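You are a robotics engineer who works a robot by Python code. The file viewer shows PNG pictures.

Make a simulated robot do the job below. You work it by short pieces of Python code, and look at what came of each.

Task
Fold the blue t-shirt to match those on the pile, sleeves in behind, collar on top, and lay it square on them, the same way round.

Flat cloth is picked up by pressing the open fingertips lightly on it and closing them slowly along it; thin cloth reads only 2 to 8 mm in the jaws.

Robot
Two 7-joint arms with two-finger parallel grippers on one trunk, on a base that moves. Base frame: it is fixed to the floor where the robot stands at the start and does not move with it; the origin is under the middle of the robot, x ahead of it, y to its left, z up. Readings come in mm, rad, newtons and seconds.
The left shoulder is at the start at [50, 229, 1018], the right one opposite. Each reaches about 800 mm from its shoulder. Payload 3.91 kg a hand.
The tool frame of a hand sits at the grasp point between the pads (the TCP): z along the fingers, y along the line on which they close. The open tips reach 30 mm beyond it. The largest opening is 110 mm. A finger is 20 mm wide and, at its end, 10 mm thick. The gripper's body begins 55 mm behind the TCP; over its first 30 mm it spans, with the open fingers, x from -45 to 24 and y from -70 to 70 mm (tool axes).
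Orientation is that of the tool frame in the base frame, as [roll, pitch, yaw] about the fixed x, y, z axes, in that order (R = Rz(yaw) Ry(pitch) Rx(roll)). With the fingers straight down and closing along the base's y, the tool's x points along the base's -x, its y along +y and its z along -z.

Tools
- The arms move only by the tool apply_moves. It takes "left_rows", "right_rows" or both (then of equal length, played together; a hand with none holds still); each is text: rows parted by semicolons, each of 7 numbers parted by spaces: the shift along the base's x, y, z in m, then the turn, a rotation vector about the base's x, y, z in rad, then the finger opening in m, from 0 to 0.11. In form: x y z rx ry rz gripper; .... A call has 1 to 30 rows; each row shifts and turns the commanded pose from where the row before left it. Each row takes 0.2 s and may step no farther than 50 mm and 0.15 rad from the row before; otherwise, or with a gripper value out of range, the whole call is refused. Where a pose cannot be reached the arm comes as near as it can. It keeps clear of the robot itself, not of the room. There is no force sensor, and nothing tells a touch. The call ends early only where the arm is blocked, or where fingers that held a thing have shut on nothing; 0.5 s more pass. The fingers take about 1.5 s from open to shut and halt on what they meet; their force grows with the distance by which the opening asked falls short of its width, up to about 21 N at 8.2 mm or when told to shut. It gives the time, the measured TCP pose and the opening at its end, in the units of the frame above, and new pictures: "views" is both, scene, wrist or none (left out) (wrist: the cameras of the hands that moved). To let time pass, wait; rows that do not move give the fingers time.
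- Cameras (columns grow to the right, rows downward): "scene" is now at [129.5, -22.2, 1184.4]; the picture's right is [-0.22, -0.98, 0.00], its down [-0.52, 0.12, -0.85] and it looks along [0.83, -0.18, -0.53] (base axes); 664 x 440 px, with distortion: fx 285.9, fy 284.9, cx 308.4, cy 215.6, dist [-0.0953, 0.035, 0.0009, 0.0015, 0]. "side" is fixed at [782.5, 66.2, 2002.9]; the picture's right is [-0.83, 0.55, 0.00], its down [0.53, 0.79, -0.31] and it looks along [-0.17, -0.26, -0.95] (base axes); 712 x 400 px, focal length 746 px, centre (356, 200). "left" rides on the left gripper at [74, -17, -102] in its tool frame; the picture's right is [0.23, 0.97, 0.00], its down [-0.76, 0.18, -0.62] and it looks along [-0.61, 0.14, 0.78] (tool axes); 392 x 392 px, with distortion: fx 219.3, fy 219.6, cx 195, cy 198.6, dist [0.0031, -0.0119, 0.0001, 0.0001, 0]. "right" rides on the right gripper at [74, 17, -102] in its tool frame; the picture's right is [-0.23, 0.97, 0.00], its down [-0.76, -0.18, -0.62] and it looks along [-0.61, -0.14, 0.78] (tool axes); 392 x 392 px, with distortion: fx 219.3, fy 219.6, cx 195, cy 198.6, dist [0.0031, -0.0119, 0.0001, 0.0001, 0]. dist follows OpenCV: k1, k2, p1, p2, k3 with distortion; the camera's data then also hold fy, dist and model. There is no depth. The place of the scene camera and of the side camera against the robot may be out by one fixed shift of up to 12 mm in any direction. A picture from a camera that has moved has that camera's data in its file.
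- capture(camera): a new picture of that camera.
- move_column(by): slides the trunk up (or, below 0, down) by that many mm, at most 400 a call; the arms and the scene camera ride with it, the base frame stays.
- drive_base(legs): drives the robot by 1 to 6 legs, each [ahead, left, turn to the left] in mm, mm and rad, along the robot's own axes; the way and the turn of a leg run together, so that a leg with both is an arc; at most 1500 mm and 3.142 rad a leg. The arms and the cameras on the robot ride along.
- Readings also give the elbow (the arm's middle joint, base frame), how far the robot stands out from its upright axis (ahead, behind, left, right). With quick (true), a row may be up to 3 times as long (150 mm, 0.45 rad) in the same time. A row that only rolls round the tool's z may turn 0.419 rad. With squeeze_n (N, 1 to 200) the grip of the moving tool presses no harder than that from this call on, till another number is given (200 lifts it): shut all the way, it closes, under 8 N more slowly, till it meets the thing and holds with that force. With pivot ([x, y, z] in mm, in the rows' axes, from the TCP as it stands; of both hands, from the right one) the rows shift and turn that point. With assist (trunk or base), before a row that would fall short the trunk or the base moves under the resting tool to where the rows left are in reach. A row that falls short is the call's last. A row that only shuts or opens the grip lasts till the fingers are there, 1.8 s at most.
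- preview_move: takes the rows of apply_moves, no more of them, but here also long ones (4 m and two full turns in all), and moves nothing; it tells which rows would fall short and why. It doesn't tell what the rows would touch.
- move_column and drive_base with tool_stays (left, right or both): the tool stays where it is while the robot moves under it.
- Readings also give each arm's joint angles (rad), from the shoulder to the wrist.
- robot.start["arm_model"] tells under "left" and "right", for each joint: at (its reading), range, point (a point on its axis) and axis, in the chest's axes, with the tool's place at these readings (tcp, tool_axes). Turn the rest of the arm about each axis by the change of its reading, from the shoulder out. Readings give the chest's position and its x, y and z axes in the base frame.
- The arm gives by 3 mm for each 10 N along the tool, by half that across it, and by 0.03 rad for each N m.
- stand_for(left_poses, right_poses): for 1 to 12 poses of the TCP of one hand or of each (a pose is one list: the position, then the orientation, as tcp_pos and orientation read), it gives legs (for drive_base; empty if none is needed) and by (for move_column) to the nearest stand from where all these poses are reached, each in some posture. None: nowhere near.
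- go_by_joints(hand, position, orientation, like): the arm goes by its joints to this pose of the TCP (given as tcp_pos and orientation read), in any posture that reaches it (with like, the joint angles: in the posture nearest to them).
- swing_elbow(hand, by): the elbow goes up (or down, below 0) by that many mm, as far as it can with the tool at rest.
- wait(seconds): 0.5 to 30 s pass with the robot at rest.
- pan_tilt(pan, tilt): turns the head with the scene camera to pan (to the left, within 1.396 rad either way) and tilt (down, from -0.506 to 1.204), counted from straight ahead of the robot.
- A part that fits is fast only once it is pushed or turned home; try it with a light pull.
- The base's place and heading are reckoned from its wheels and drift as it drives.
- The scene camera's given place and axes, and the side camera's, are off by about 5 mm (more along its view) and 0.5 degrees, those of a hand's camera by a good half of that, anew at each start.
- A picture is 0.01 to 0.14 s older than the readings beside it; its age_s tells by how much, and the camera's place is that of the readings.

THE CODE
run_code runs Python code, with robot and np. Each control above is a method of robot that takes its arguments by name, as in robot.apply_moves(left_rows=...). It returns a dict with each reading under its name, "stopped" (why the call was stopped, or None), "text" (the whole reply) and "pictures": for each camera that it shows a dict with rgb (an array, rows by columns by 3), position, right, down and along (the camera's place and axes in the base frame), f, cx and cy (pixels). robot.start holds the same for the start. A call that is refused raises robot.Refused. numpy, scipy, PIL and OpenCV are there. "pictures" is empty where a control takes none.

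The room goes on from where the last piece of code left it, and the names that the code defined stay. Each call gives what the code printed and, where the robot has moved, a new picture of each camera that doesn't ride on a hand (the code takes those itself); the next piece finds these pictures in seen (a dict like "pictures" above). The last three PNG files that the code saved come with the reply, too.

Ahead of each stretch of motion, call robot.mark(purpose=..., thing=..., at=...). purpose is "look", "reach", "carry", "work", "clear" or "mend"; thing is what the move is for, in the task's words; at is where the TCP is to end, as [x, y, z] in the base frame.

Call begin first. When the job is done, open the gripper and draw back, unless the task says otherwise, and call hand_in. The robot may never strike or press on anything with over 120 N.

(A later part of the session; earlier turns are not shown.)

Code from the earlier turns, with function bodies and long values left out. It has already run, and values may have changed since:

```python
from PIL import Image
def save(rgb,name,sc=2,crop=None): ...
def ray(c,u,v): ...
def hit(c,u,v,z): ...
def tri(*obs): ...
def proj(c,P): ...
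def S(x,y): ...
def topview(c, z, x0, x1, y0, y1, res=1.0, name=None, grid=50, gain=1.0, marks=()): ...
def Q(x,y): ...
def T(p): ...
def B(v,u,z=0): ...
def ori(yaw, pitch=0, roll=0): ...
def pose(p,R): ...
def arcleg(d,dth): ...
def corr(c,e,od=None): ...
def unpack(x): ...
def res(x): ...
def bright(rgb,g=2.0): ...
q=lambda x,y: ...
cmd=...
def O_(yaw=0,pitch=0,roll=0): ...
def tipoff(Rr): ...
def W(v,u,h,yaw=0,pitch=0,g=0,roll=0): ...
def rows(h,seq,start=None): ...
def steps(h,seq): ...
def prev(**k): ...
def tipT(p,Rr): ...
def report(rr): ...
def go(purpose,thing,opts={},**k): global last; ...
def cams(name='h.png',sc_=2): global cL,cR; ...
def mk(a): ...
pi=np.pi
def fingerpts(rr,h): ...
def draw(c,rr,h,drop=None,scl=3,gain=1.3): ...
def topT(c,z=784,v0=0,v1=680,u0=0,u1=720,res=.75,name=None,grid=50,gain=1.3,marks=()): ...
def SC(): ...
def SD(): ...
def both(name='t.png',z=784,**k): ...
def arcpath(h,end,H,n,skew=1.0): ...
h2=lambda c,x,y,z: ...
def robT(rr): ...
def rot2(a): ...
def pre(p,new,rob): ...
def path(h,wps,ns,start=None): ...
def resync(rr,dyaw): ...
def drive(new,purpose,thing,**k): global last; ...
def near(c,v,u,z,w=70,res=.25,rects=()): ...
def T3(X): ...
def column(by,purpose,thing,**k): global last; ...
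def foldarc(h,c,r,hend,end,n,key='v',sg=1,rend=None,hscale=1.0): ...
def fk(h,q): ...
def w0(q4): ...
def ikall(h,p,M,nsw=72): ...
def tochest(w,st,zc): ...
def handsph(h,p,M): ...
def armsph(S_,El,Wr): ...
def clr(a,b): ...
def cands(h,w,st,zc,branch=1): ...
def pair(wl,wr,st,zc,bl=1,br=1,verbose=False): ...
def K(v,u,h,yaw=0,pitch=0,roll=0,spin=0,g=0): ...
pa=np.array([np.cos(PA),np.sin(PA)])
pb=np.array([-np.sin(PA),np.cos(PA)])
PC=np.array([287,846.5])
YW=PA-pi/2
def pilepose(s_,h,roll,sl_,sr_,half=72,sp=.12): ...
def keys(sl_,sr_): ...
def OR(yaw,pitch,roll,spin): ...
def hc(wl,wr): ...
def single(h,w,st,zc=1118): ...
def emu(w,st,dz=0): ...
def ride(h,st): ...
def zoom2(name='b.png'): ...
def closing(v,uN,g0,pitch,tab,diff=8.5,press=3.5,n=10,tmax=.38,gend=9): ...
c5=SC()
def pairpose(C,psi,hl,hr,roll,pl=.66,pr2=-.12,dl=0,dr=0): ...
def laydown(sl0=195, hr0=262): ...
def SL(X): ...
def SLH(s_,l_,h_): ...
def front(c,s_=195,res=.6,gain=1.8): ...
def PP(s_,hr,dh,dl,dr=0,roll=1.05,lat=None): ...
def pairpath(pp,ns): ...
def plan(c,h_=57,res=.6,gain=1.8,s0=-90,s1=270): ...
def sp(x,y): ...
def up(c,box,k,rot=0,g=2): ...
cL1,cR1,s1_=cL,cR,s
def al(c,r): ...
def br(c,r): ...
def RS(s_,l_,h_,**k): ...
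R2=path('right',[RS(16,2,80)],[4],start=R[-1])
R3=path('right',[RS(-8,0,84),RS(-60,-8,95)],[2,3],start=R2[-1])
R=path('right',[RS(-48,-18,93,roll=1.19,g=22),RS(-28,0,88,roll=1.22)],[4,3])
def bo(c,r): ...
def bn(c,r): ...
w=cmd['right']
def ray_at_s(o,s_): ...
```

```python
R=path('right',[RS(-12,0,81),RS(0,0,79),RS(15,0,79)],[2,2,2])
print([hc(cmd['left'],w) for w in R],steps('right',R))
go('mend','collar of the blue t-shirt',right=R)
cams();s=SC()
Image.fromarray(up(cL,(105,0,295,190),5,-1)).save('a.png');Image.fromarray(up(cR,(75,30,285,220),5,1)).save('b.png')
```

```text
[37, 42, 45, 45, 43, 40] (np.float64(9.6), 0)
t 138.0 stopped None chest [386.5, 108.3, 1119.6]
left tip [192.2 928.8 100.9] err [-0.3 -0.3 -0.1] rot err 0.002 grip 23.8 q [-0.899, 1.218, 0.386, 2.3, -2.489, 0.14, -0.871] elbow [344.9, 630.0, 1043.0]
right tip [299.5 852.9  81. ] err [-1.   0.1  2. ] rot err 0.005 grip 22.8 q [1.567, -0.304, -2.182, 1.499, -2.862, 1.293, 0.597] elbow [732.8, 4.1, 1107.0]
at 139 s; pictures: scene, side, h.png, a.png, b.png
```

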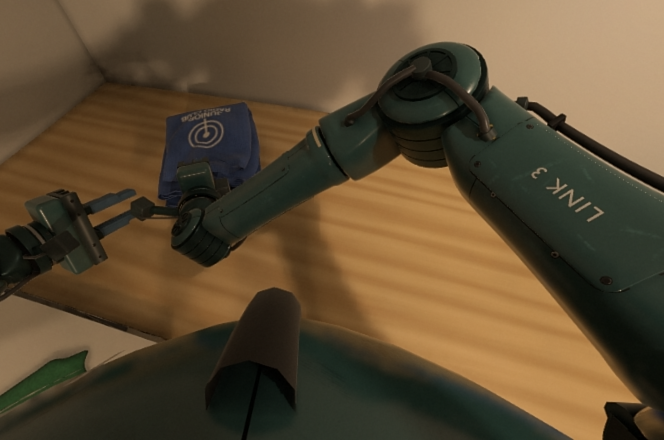

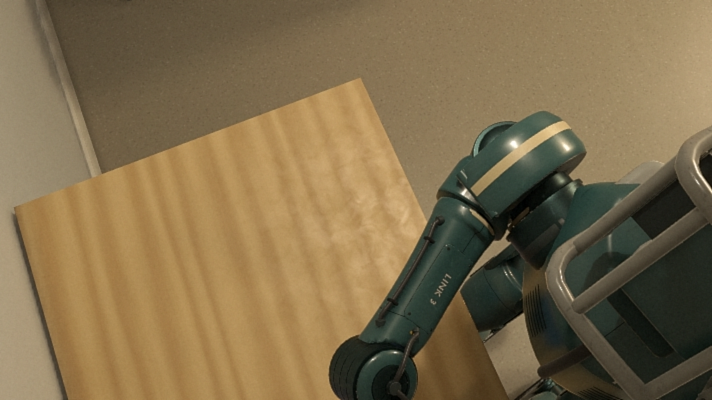

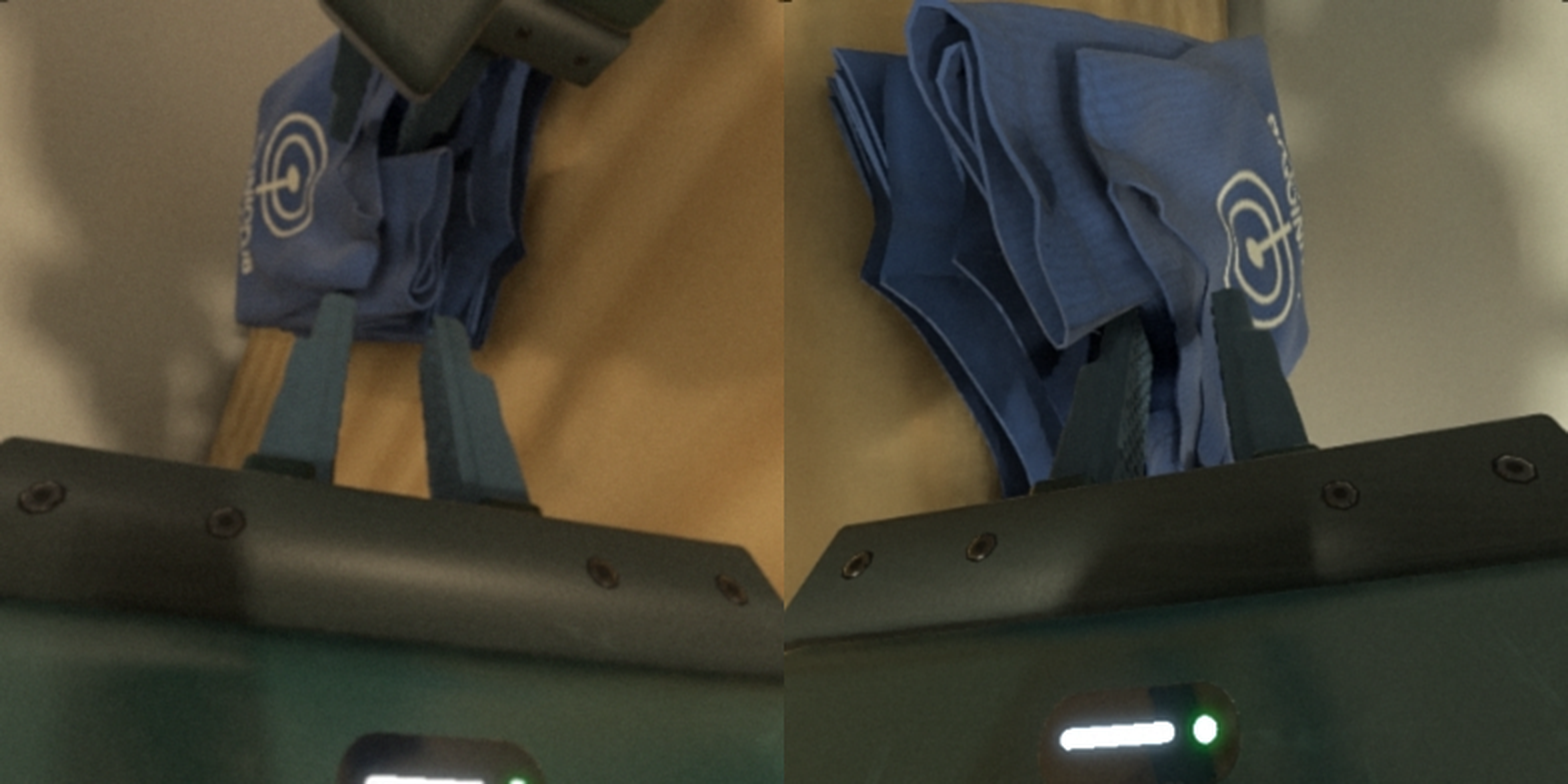

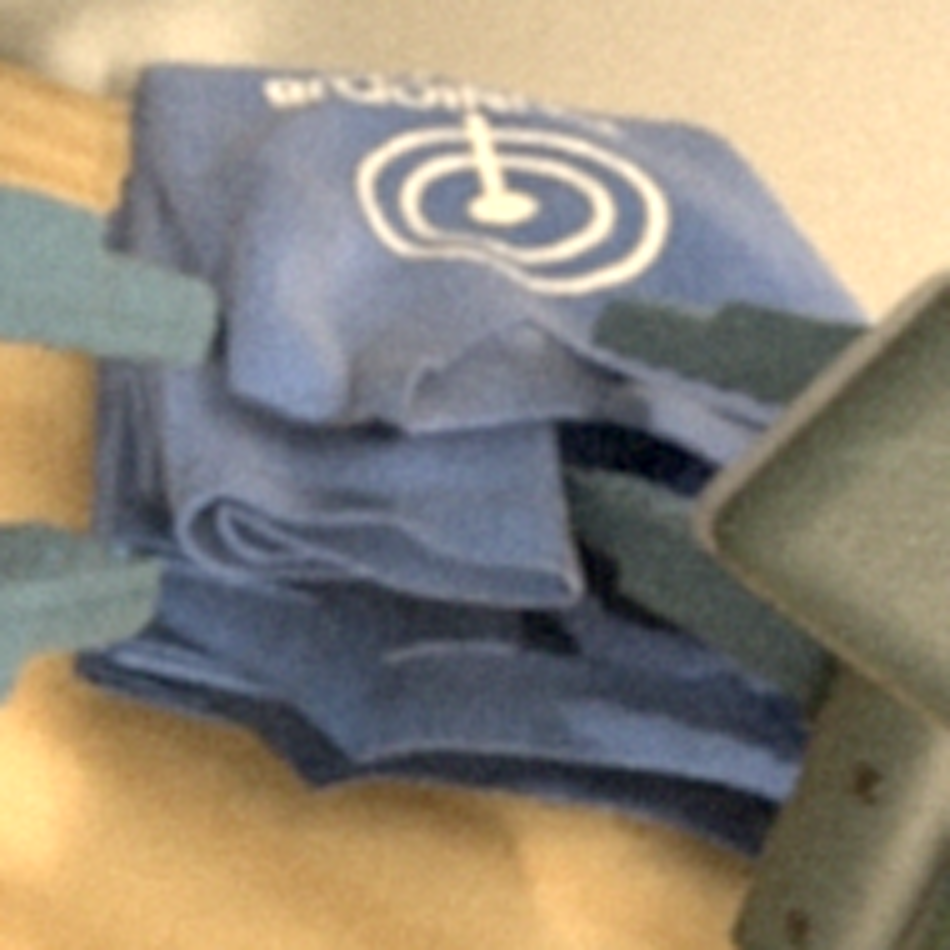

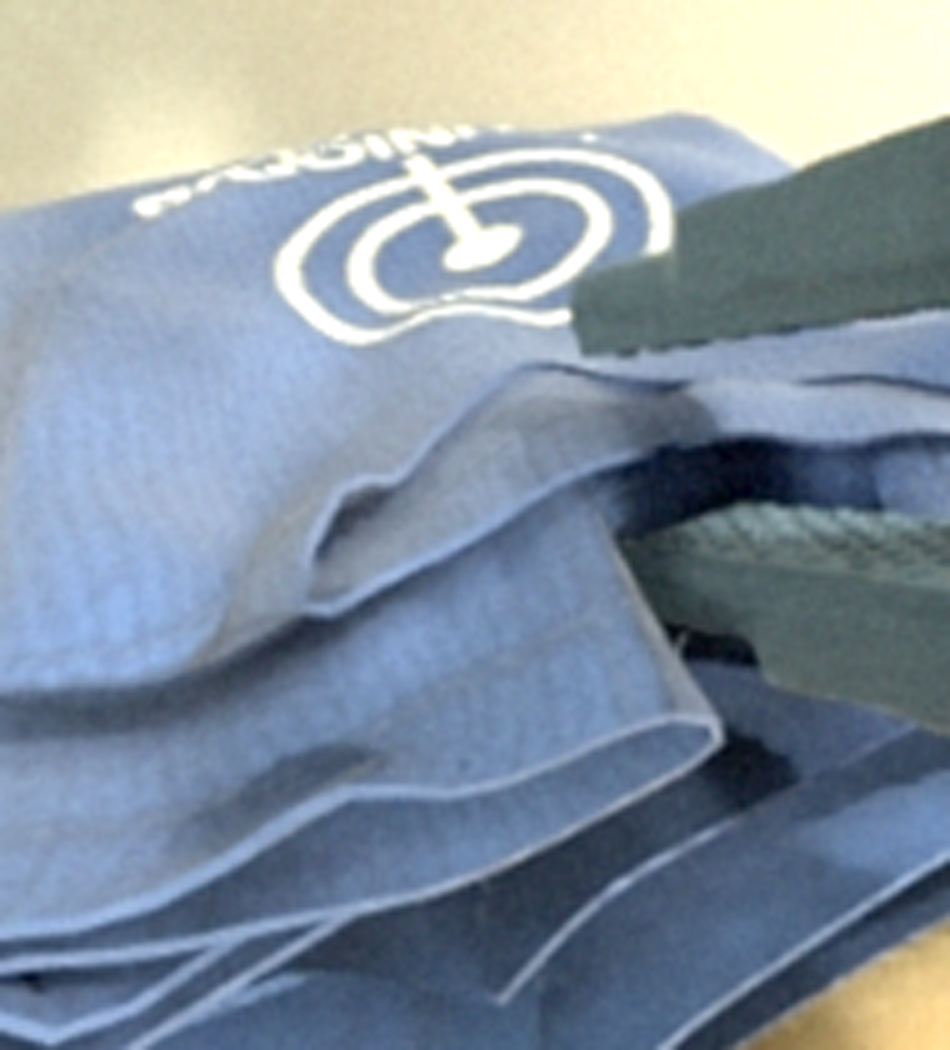

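```python
for n,o in (('print',[al(502,207),bn(483,248)]),('apex',[al(532,322),bn(532,365)]),('junction',[al(552,420),bn(592,480)]),('hemL',[al(582,595),bn(722,735)]),('neckL',[al(400,430),bn(305,610)]),('shadow',[al(648,405),bn(712,415)]),('uptip',[al(598,335),bn(580,350)])):
    x=tri(*o);print(n,SL(x[0]),[float(k) for k in x[1]])
for n,o in (('edgeR',bn(650,455)),('edgeR',bn(720,437)),('edgeR',bn(800,440)),('edgeL',al(600,420)),('edgeL',al(650,432)),('edgeL',al(700,460))):
    print(n,[ray_at_s(o,k) for k in (-10,0,10,20)])
print(SL(cR['position']),SL(cL['position']))
save(bright(s['rgb'],1.5),'s.png',5,(130,80,290,230))
Image.fromarray(up(cR,(75,130,285,260),6,1,2.5)).save('b.png')
```

```text
print [114.5  -4.3  87.7] [2.6, 2.6]
apex [39.  12.4 89.1] [2.2, 2.2]
junction [ 3.2 18.3 86.1] [1.6, 1.6]
hemL [-41.4  25.1  80.3] [1.1, 1.1]
neckL [-15.2  53.   89.3] [1.0, 1.0]
shadow [11.1 -2.3 88.1] [2.4, 2.4]
uptip [  8.6  15.8 101.6] [2.5, 2.5]
edgeR [array([-10. ,  16. ,  92.5]), array([ 0. , 11.7, 87.4]), array([10. ,  7.4, 82.3]), array([20. ,  3.1, 77.2])]
edgeR [array([-10. ,   7.3,  92.6]), array([ 0. ,  2.1, 87.5]), array([10. , -3.1, 82.5]), array([20. , -8.2, 77.4])]
edgeR [array([-10. ,  -3.5,  89.7]), array([ 0. , -9.7, 84.3]), array([ 10. , -15.9,  79. ]), array([ 20. , -22.2,  73.6])]
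edgeL [array([-10. ,  18.7,  96.6]), array([ 0. , 12.3, 91.4]), array([10. ,  5.9, 86.2]), array([20. , -0.5, 81. ])]
edgeL [array([-10. ,   9.5,  96.1]), array([ 0. ,  2.5, 90.9]), array([10. , -4.4, 85.7]), array([ 20. , -11.4,  80.4])]
edgeL [array([-10. ,  -1.6,  92.4]), array([ 0. , -9.2, 87. ]), array([ 10. , -16.7,  81.5]), array([ 20. , -24.3,  76.1])]
[-112.6   60.3  144.5] [-182.4  129.2  186.4]
at 139 s; pictures: s.png, b.png
```

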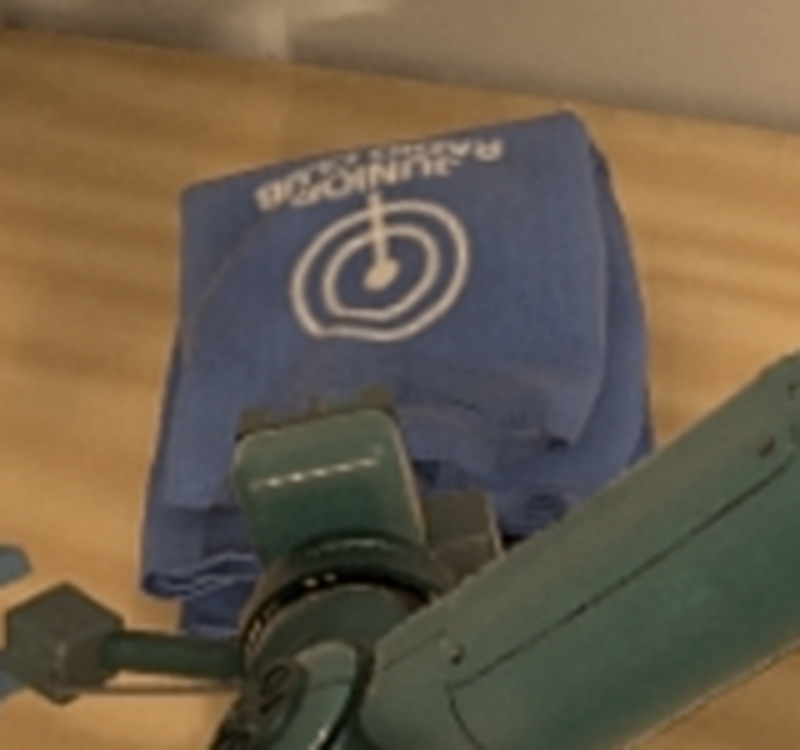

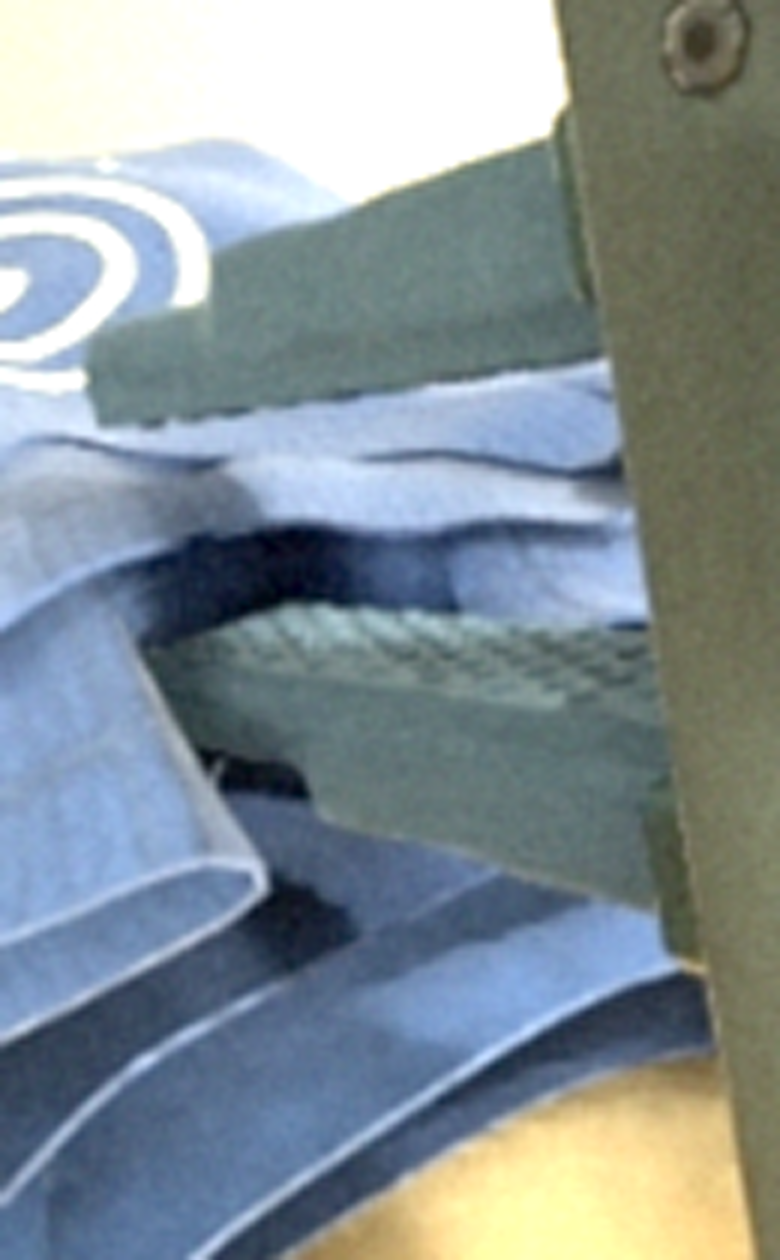

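```python
R=path('right',[RS(18,0,79,g=0)],[1])+path('right',[RS(18,0,79,g=0)],[4],start=K(*np.r_[PC+pa*18,79,cmd['right']['a'][3:7],0]))
R+=path('right',[RS(5,0,81)],[4],start=R[-1])
print(rows('right',R))
go('mend','collar of the blue t-shirt',right=R)
cams();s=SC()
Image.fromarray(up(cL,(105,0,295,190),5,-1)).save('a.png');Image.fromarray(up(cR,(75,30,285,220),5,1)).save('b.png')
```

```text
0.00291 0.00073 0.00000 0.00000 0.00000 0.00000 0.00000;0.00000 0.00000 0.00000 0.00000 0.00000 0.00000 0.00000;0.00000 0.00000 0.00000 0.00000 0.00000 0.00000 0.00000;0.00000 0.00000 0.00000 0.00000 0.00000 0.00000 0.00000;0.00000 0.00000 0.00000 0.00000 0.00000 0.00000 0.00000;-0.00315 -0.00079 0.00050 0.00000 0.00000 0.00000 0.00000;-0.00315 -0.00079 0.00050 0.00000 0.00000 0.00000 0.00000;-0.00315 -0.00079 0.00050 0.00000 0.00000 0.00000 0.00000;-0.00315 -0.00079 0.00050 0.00000 0.00000 0.00000 0.00000
t 140.9 stopped None chest [387.0, 108.4, 1120.0]
left tip [192.6 929.  100.6] err [ 0.1 -0.2 -0.4] rot err 0.002 grip 23.8 q [-0.899, 1.218, 0.387, 2.3, -2.489, 0.14, -0.869] elbow [344.9, 630.0, 1043.0]
right tip [291.6 848.2  81.6] err [ 0.1 -0.6  0.6] rot err 0.004 grip 2.4 q [1.571, -0.3, -2.18, 1.536, -2.864, 1.323, 0.604] elbow [734.0, 3.1, 1107.8]
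at 142 s; pictures: scene, side, h.png, a.png, b.png
```

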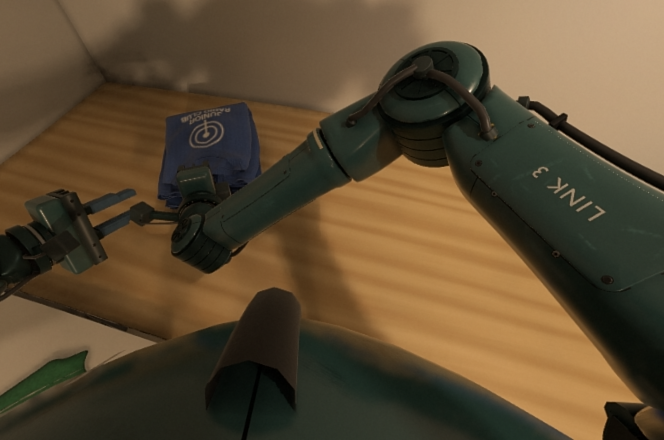

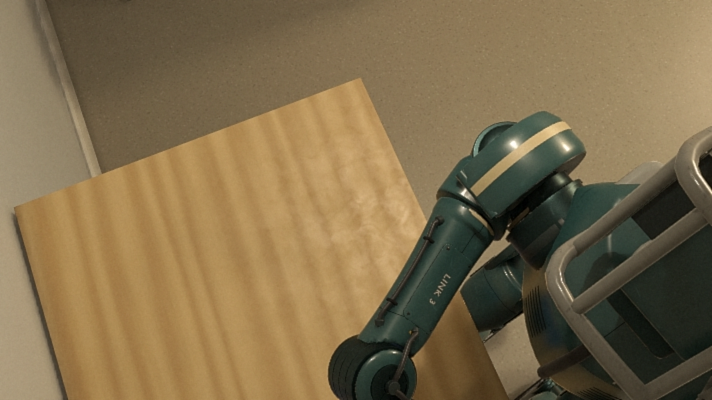

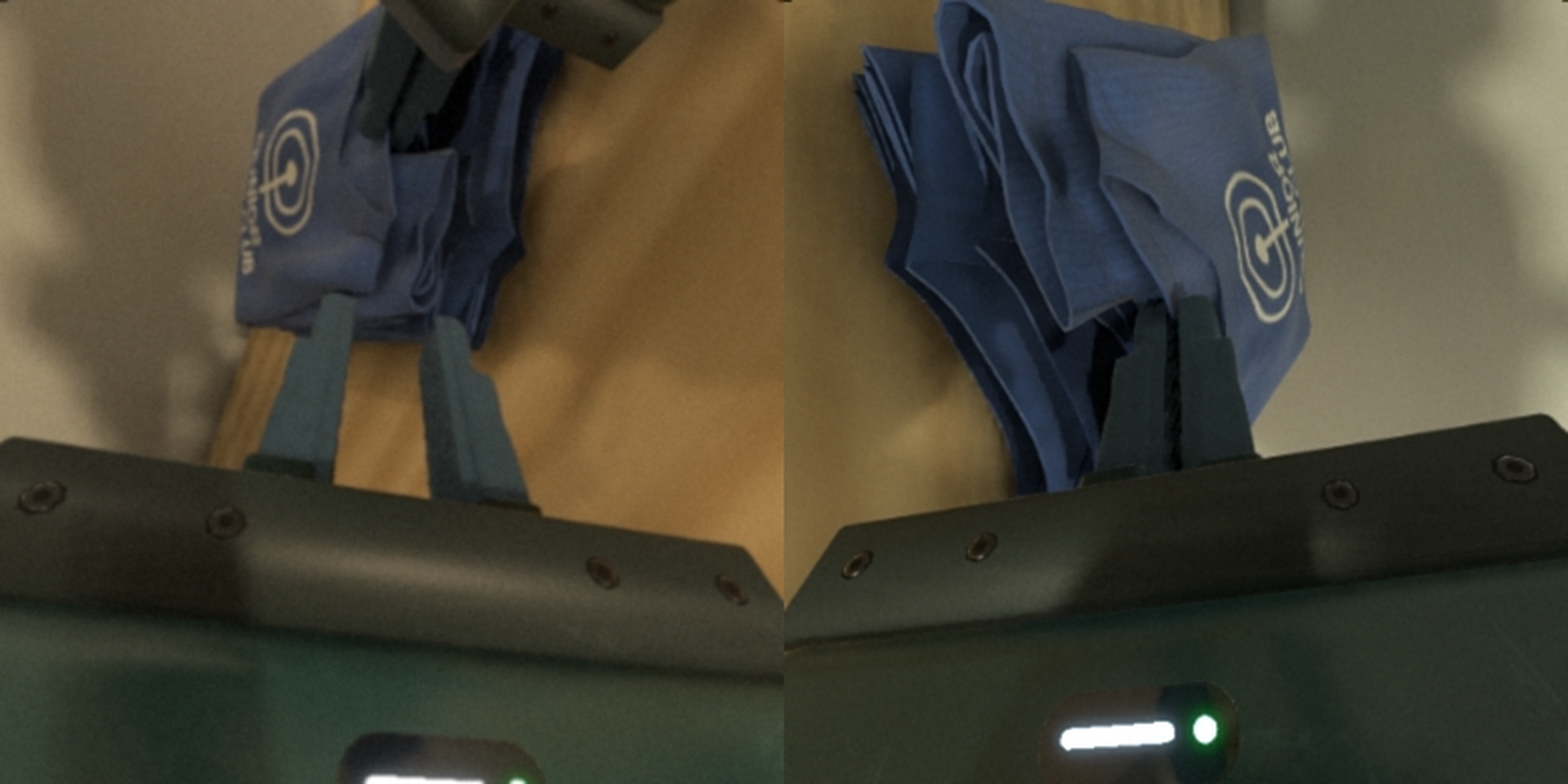

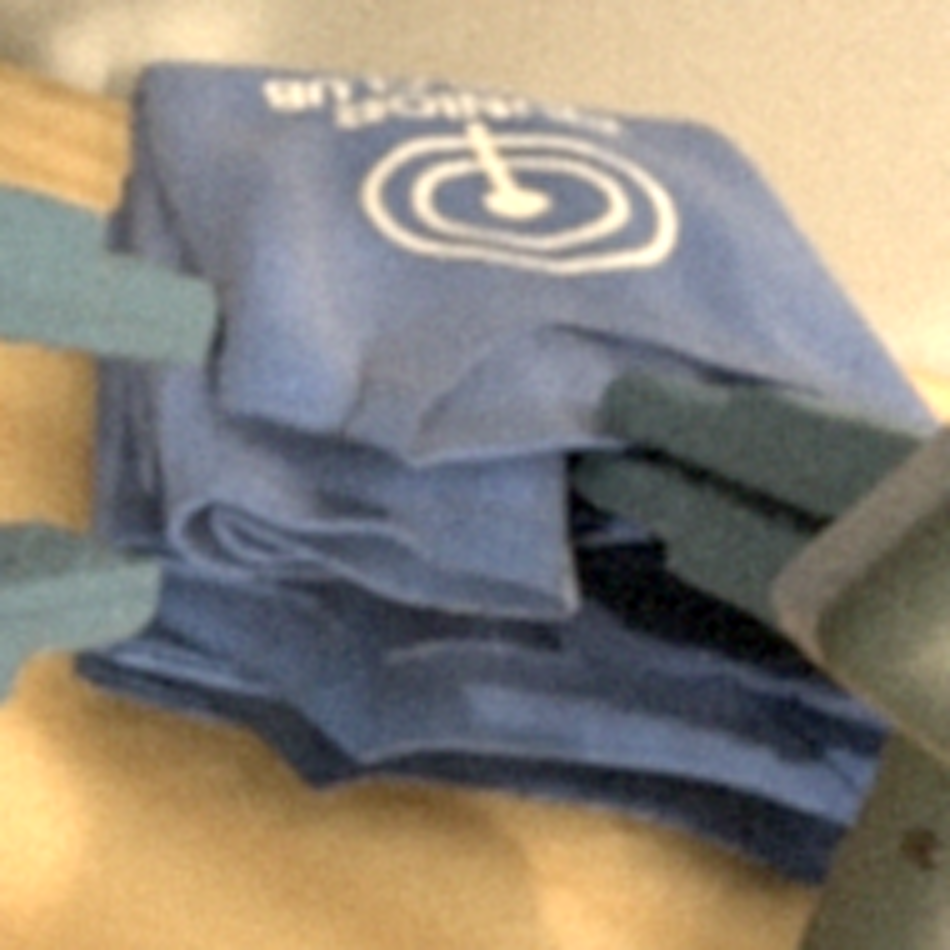

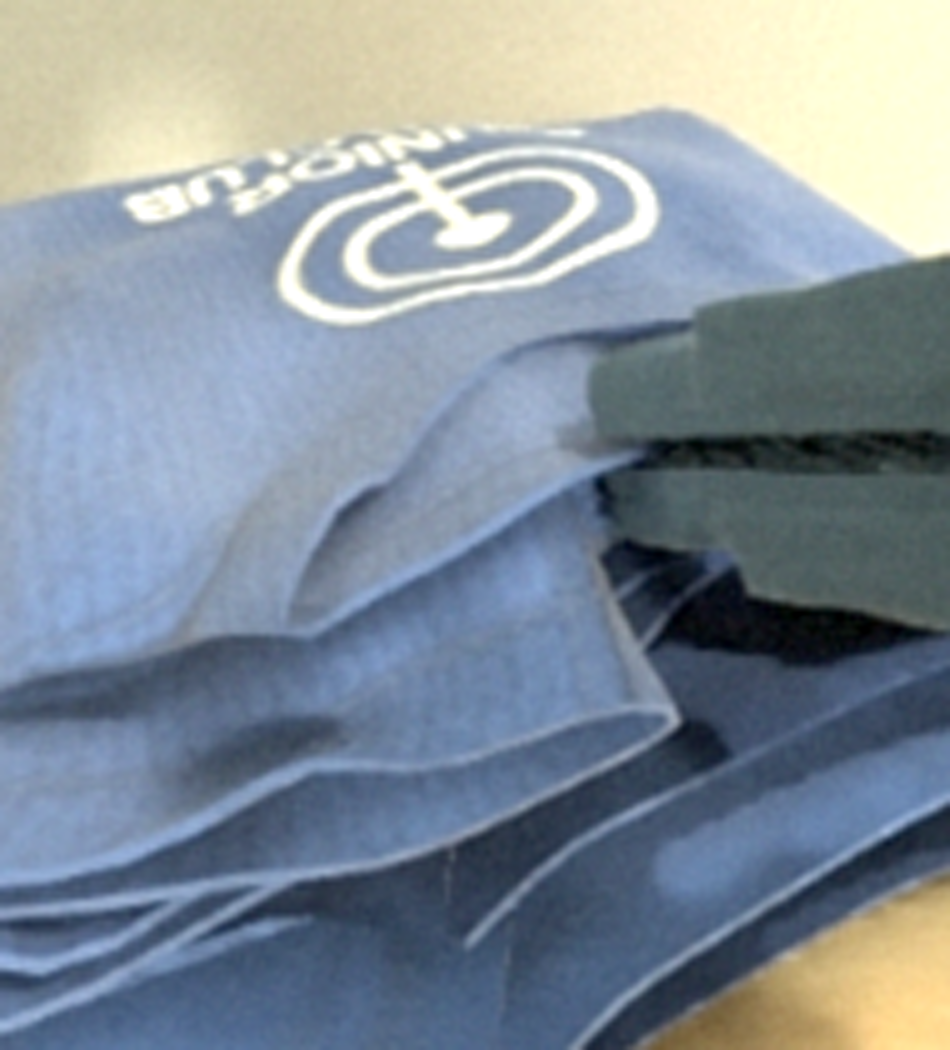

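```python
R=path('right',[RS(-13,0,80)],[5])
print([hc(cmd['left'],w) for w in R])
go('mend','collar of the blue t-shirt',right=R)
cams();s=SC()
Image.fromarray(up(cL,(105,0,295,190),5,-1)).save('a.png');Image.fromarray(up(cR,(75,0,285,220),5,1)).save('b.png');save(bright(s['rgb'],1.5),'s.png',5,(130,80,290,230))
```

```text
[45, 46, 45, 43, 42]
t 143.1 stopped None chest [387.0, 108.5, 1120.0]
left tip [192.5 929.1 100.5] err [ 0.1 -0.1 -0.5] rot err 0.001 grip 23.8 q [-0.899, 1.218, 0.387, 2.3, -2.489, 0.14, -0.871] elbow [344.9, 630.0, 1043.0]
right tip [275.1 841.5  80.4] err [0.  0.3 0.4] rot err 0.004 grip 2.4 q [1.567, -0.304, -2.178, 1.59, -2.868, 1.381, 0.618] elbow [733.1, 4.0, 1106.9]
at 144 s; pictures: scene, side, a.png, b.png, s.png
```

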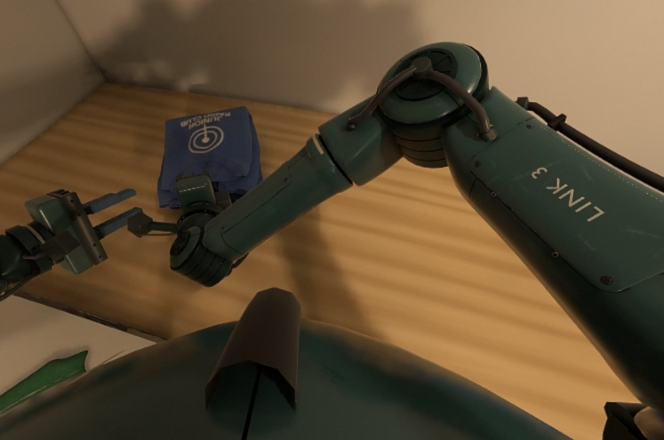

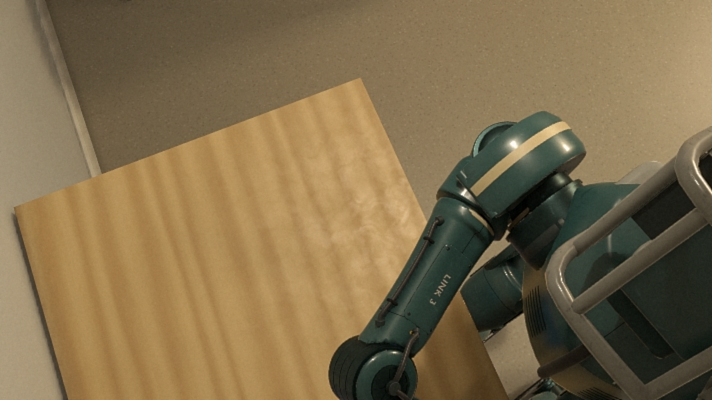

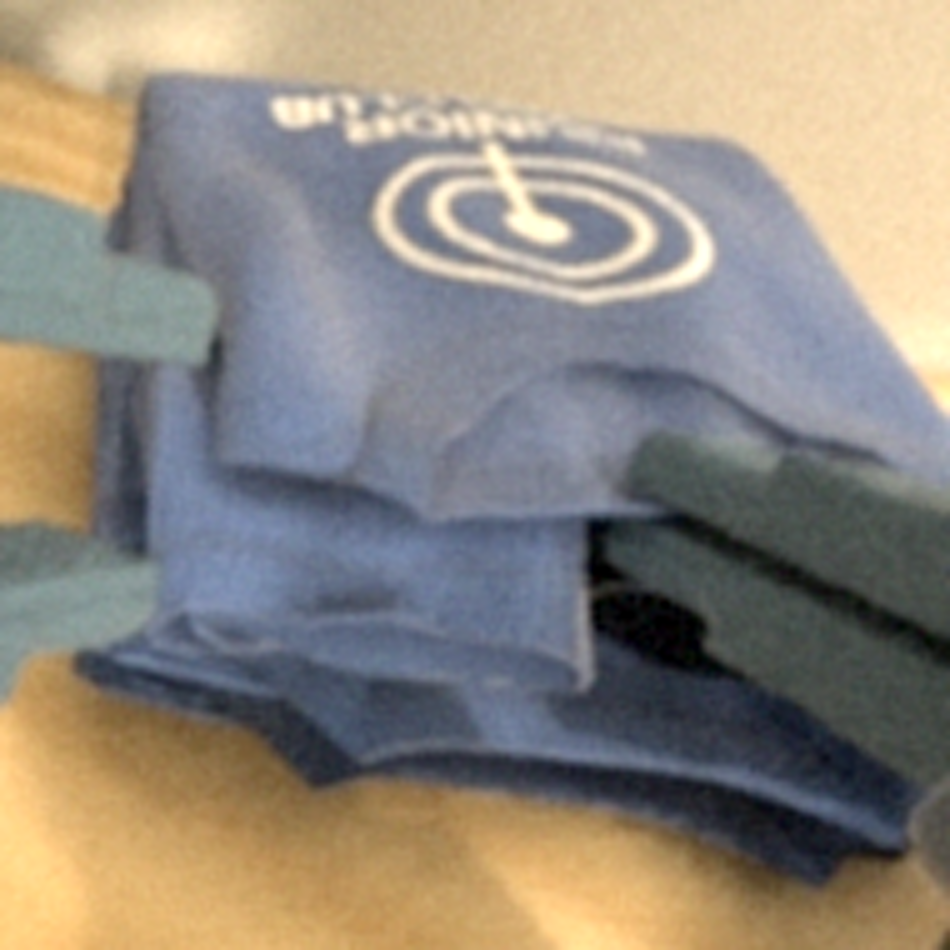

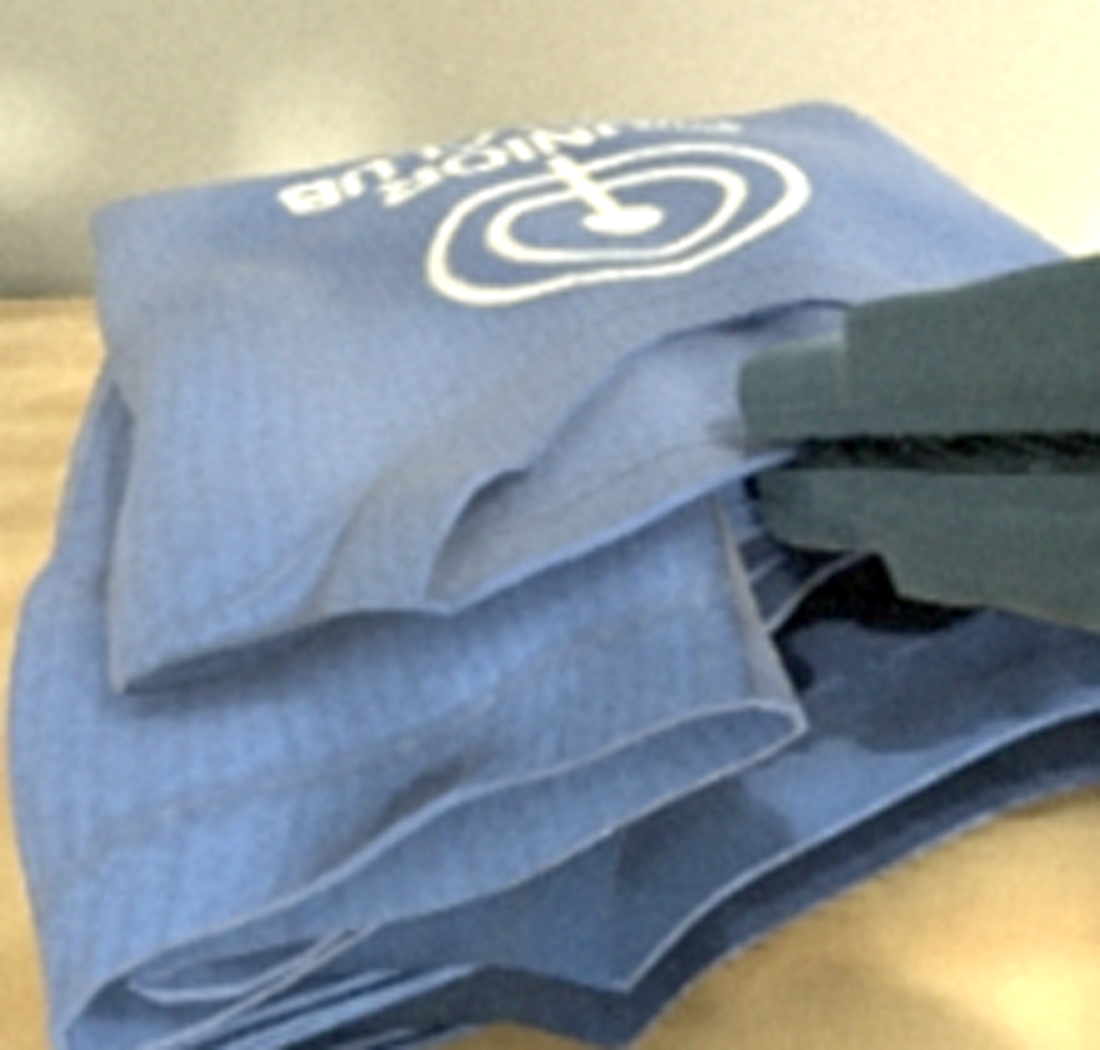

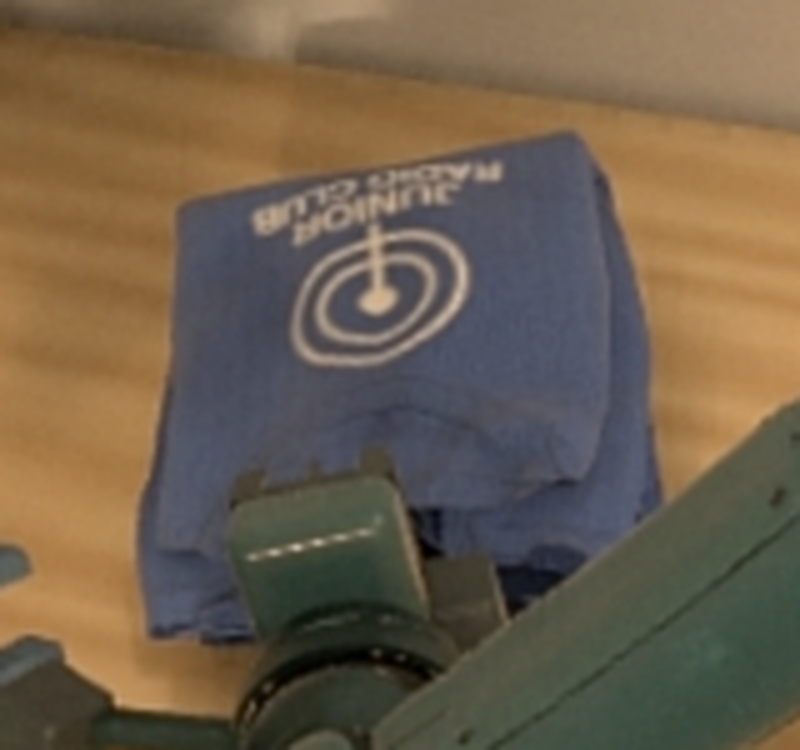

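```python
def bn2(c,r): return (cR,75+(1049-r)/5,c/5)
def s5(x,y): return (s,130+x/5,80+y/5)
for n,o in (('print',[al(537,228),bn2(622,220),s5(377,301)]),('apex',[al(600,366),bn2(740,318),s5(400,410)]),('junction',[al(588,522),bn2(716,490)]),('hemL',[al(592,680),bn2(805,722)]),('neckL',[al(428,520),bn2(445,612)]),
   ('shL',[al(218,465),bn2(120,692),s5(158,547)]),('hemcornerL',[bn2(62,1040),s5(150,635)]),('farL',[al(150,76),bn2(97,212),s5(180,205)]),('farR',[al(735,142),bn2(820,102),s5(575,132)])):
    x=tri(*o);print(n,SL(x[0]),[float(k) for k in x[1]])
Image.fromarray(np.hstack([plan(c5,53),plan(s,88),plan(s,66)])).save('c.png')
```

```text
print [85.4 -1.4 93.8] [2.3, 2.8, 1.1]
apex [35.4 -5.9 83.1] [2.7, 0.4, 3.1]
junction [-26.8  22.3  85.3] [0.7, 0.7]
hemL [-53.1  24.6  71.8] [2.0, 2.0]
neckL [-38.1  53.3  86.5] [1.5, 1.5]
shL [-17.9  82.5  76.6] [1.3, 2.2, 1.3]
hemcornerL [-45.4  89.9  59.7] [0.9, 0.9]
farL [181.5  90.4  87.1] [2.5, 3.2, 1.7]
farR [175.  -89.6 101.7] [2.7, 3.4, 1.9]
at 144 s; pictures: c.png
```

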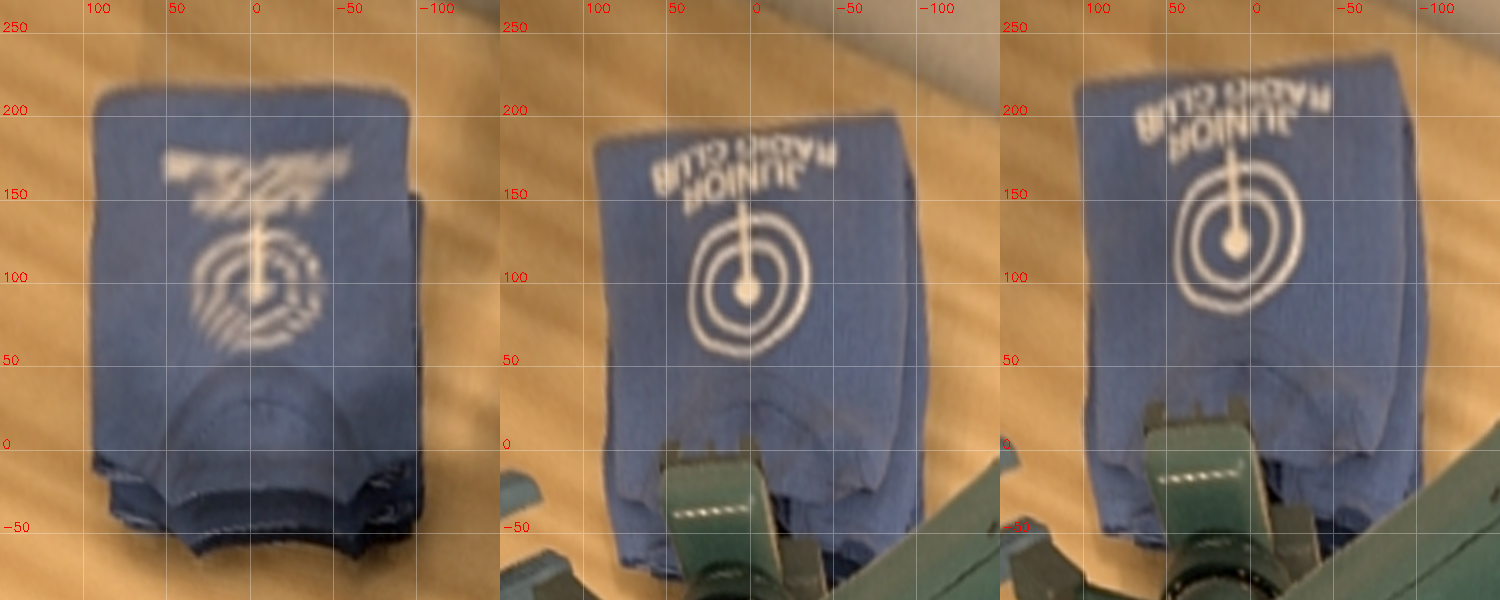

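```python
for n,o in (('ringL',[al(378,215),bn2(432,268),s5(292,325)]),('ringR',[al(712,250),bn2(806,187),s5(468,268)]),('stemtop',[al(492,148),bn2(556,162),s5(375,229)])):
    x=tri(*o);print(n,SL(x[0]),[float(k) for k in x[1]])
for sp_ in (pi/2,-pi/2):
    w=K(*(PC+pa*115),80,YW,0,.6,sp_,75)
    print(sp_,'cam',SL(w['p']+w['R'].apply([74,17,-102])),[SL(w['p']+w['R'].apply([x,y,30])) for x in (-10,10) for y in (-42,42)])
```

```text
ringL [86.2 35.4 88.5] [3.0, 2.7, 0.6]
ringR [ 86.8 -42.2  98. ] [3.1, 4.7, 5.5]
stemtop [128.1  -0.4  98.7] [2.8, 3.0, 0.6]
1.5707963267948966 cam [-12.4  17.  152.8] [array([131.5, -42. ,  91.3]), array([131.5,  42. ,  91.3]), array([115., -42.,  80.]), array([115.,  42.,  80.])]
-1.5707963267948966 cam [109.8 -17.  236.4] [array([115.,  42.,  80.]), array([115., -42.,  80.]), array([131.5,  42. ,  91.3]), array([131.5, -42. ,  91.3])]
at 144 s; pictures: none, as the robot has not moved
```

```python
for pt in (.06,-.06):
    w=K(*(PC+pa*115),80,YW,pt,.6,-pi/2,75);print(pt,[SL(w['p']+w['R'].apply([-10,y,30])) for y in (-42,42)])
Ra=path('right',[dict(g=20,h=81),dict(g=20),RS(-48,-2,88)],[2,1,4])
Rb=path('right',[RS(-45,-10,118,roll=1.1,spin=-.3,g=35),RS(20,-8,140,roll=.82,spin=-1.0,pitch=-.04,g=60),RS(108,-3,116,roll=.6,spin=-pi/2,pitch=0,g=75)],[3,6,5],start=Ra[-1])
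Rc=path('right',[RS(110,-3,82),RS(130,-3,82),RS(130,-3,130)],[3,4,3],start=Rb[-1])
print([hc(cmd['left'],w) for w in Ra+Rb+Rc])
rr=prev(right=Ra+Rb);
print([min(SL(w['p']+w['R'].apply([x,y,-55]))[2] for x in(-45,24) for y in(-70,70)) for w in Rb])
print([min(SL(w['p']+w['R'].apply([x,y*(w['g']/2+10),30]))[2] for x in(-10,10) for y in(-1,1)) for w in Rb],[SL(w['p']+w['R'].apply([0,0,30]))[0] for w in Rb])
rr=prev(right=Rb[5::2]+Rc)
```

```text
0.06 [array([116.4,  41.9,  77.9]), array([113.6, -41.9,  82.1])]
-0.06 [array([113.6,  41.9,  82.1]), array([116.4, -41.9,  77.9])]
[41, 41, 41, 40, 37, 32, 29, 22, 28, 42, 58, 78, 80, 84, 90, 91, 94, 100, 108, 120, 135, 126, 120, 119, 122, 127, 132, 134, 137, 146, 158]
{'right': (np.float64(22.9), 0.131)}
right hand would fall short: row 21 (row 21: joint 2 at its end (1 is at the shoulder); short by 11.0 mm and 0.052 rad; no clear posture reaches the last pose from here; it does with the base 100.0 mm ahead and 0.0 to the left; it does with the tool turned by [0.192, -0.14, 0.105] rad about the base axes; with assist the robot looks for a place from which the rows are in reach)
[np.float64(63.0), np.float64(76.0), np.float64(86.8), np.float64(97.2), np.float64(108.3), np.float64(119.5), np.float64(130.5), np.float64(140.7), np.float64(149.8), np.float64(157.0), np.float64(162.1), np.float64(165.4), np.float64(166.8), np.float64(166.4)]
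[np.float64(79.2), np.float64(88.4), np.float64(95.0), np.float64(100.7), np.float64(106.5), np.float64(112.2), np.float64(117.4), np.float64(121.8), np.float64(125.1), np.float64(126.9), np.float64(126.8), np.float64(124.8), np.float64(121.2), np.float64(116.0)] [np.float64(-49.3), np.float64(-47.7), np.float64(-44.7), np.float64(-38.9), np.float64(-29.6), np.float64(-17.6), np.float64(-3.8), np.float64(10.9), np.float64(25.6), np.float64(40.8), np.float64(57.7), np.float64(76.1), np.float64(95.7), np.float64(116.2)]
{'right': (np.float64(65.5), 0.723)}
right hand would fall short: row 5, 6, 7, 8, 9, 10, 11, 12, 13, 14, 15 (row 5: joint 2 at its end (1 is at the shoulder); short by 11.0 mm and 0.07 rad; no clear posture reaches the last pose from here; it does with the base 100.0 mm ahead and 0.0 to the left; it does with the tool turned by [0.384, -0.279, 0.209] rad about the base axes; with assist the robot looks for a place from which the rows are in reach)
at 147 s; pictures: scene, side
```

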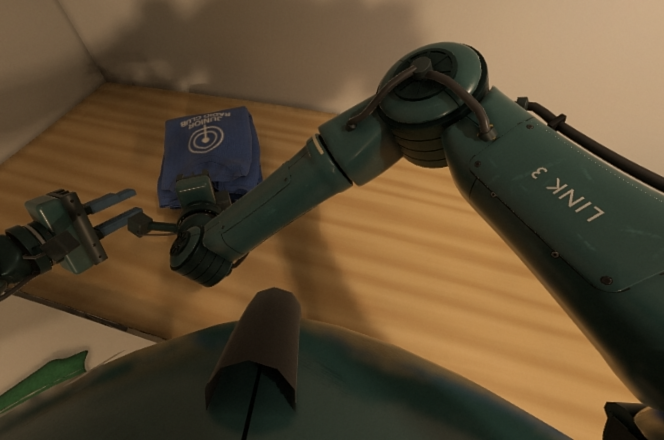

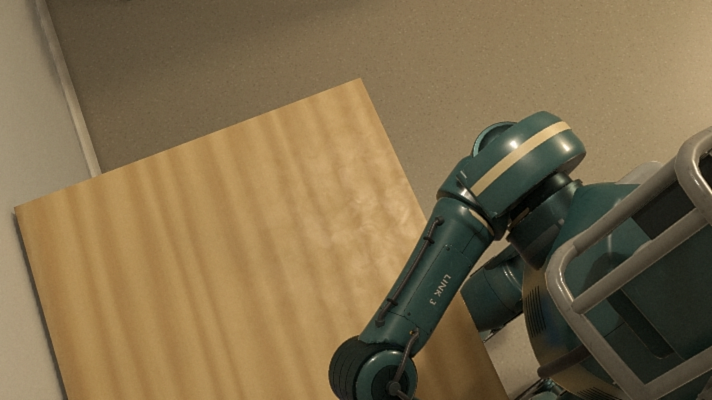

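```python
Ra=path('right',[dict(g=20,h=81),dict(g=20),RS(-48,-2,88)],[2,1,4])
La=[dict(cmd['left']) for _ in Ra]
Rb=path('right',[RS(-72,-50,108,g=40),RS(-110,-230,170,roll=1.05,pitch=-.3,g=80)],[4,11],start=Ra[-1])
Lb=path('left',[RS(-42,112,128,roll=1.0,pitch=.55,spin=pi+.3,g=35),RS(25,70,146,roll=.8,spin=pi+1.0,pitch=.28,g=58),RS(108,-3,118,roll=.6,spin=1.5*pi,pitch=.06,g=75)],[4,6,5])
Lc=path('left',[RS(110,-3,82),RS(130,-3,82),RS(130,-3,130)],[3,4,3],start=Lb[-1])
print([hc(l,r) for l,r in zip(La+Lb,Ra+Rb)])
rr=prev(left=La+Lb,right=Ra+Rb)
w=Lb[-1];print('cam',SL(w['p']+w['R'].apply([74,-17,-102])),[SL(w['p']+w['R'].apply([-10,y,30])) for y in (-42,42)])
print([min(SL(w['p']+w['R'].apply([x,y*(w['g']/2+10),30]))[2] for x in(-10,10) for y in(-1,1)) for w in Lb],[SL(w['p']+w['R'].apply([0,0,30]))[0] for w in Lb])
rr=prev(left=Lb+Lc,right=Rb+[Rb[-1]]*len(Lc))
```

```text
[41, 41, 41, 40, 37, 32, 29, 42, 56, 72, 88, 106, 114, 125, 137, 152, 168, 180, 186, 194, 205, 219]
{'left': (np.float64(28.1), 0.144), 'right': (np.float64(20.2), 0.023)}
right hand would fall short: row 18, 19, 20, 21, 22 (row 18: joint 3, 5 at its end (1 is at the shoulder); short by 7.0 mm and 0.017 rad; another posture of the arm reaches the last pose; with assist the robot looks for a place from which the rows are in reach)
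cam [103.6  21.9 273.3] [array([109.4,  38.9, 115.9]), array([106.6, -45. , 120.1])]
[np.float64(88.4), np.float64(95.9), np.float64(102.6), np.float64(108.2), np.float64(113.4), np.float64(119.0), np.float64(124.5), np.float64(129.6), np.float64(134.0), np.float64(137.2), np.float64(138.4), np.float64(137.0), np.float64(133.4), np.float64(126.3), np.float64(115.6)] [np.float64(-54.7), np.float64(-52.1), np.float64(-48.6), np.float64(-44.6), np.float64(-37.9), np.float64(-27.7), np.float64(-15.0), np.float64(-0.5), np.float64(14.8), np.float64(29.8), np.float64(45.1), np.float64(61.5), np.float64(79.0), np.float64(97.2), np.float64(116.2)]
{'left': (np.float64(28.1), 0.144), 'right': (np.float64(45.1), 0.023)}
right hand would fall short: row 11, 12, 13, 14, 15 (row 11: joint 3, 5 at its end (1 is at the shoulder); short by 7.0 mm and 0.017 rad; another posture of the arm reaches the last pose; with assist the robot looks for a place from which the rows are in reach)
at 148 s; pictures: scene, side
```

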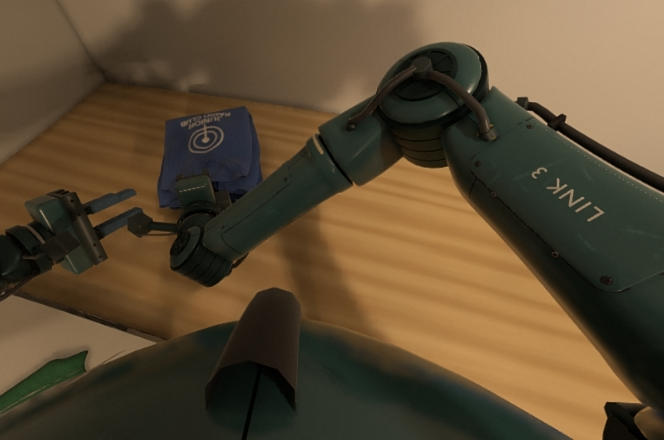

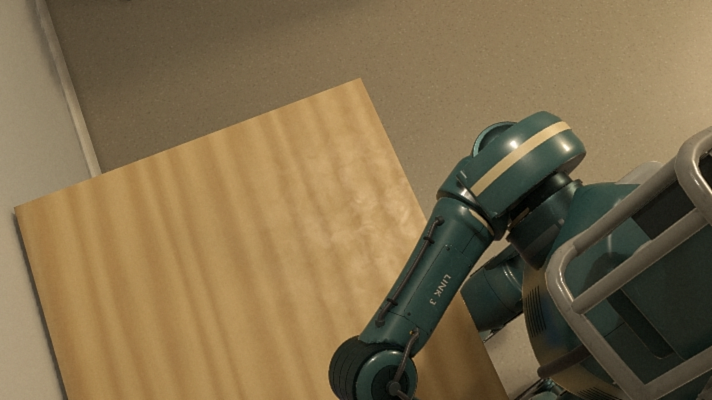

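```python
for end in (RS(-30,-230,150,roll=1.1,pitch=-.12,yaw=YW+.7,g=80),RS(-40,-220,160,roll=1.05,pitch=-.12,g=80),RS(-70,-190,160,roll=1.05,pitch=-.12,g=80)):
    Rb=path('right',[RS(-68,-50,108,g=40),end],[4,11],start=Ra[-1])
    print(min(hc(l,r) for l,r in zip(La+Lb,Ra+Rb)))
    rr=prev(left=La+Lb,right=Ra+Rb)
    if 'every row' in rr['text']: break
print(end)
```

```text
29
{'left': (np.float64(28.1), 0.144), 'right': (np.float64(23.3), 0.065)}
right hand would fall short: row 14, 15, 16, 17, 18, 19, 20, 21, 22 (row 14: the arm would meet the robot's body; short by 5.0 mm and 0.017 rad; another posture of the arm reaches the last pose; with assist the robot looks for a place from which the rows are in reach)
29
{'left': (np.float64(28.1), 0.144), 'right': (np.float64(20.0), 0.015)}
every row is in reach
{'v': np.float64(343.7237061014879), 'u': np.float64(630.207556382309), 'h': 160, 'roll': 1.05, 'pitch': -0.12, 'g': 80}
at 148 s; pictures: scene, side
```

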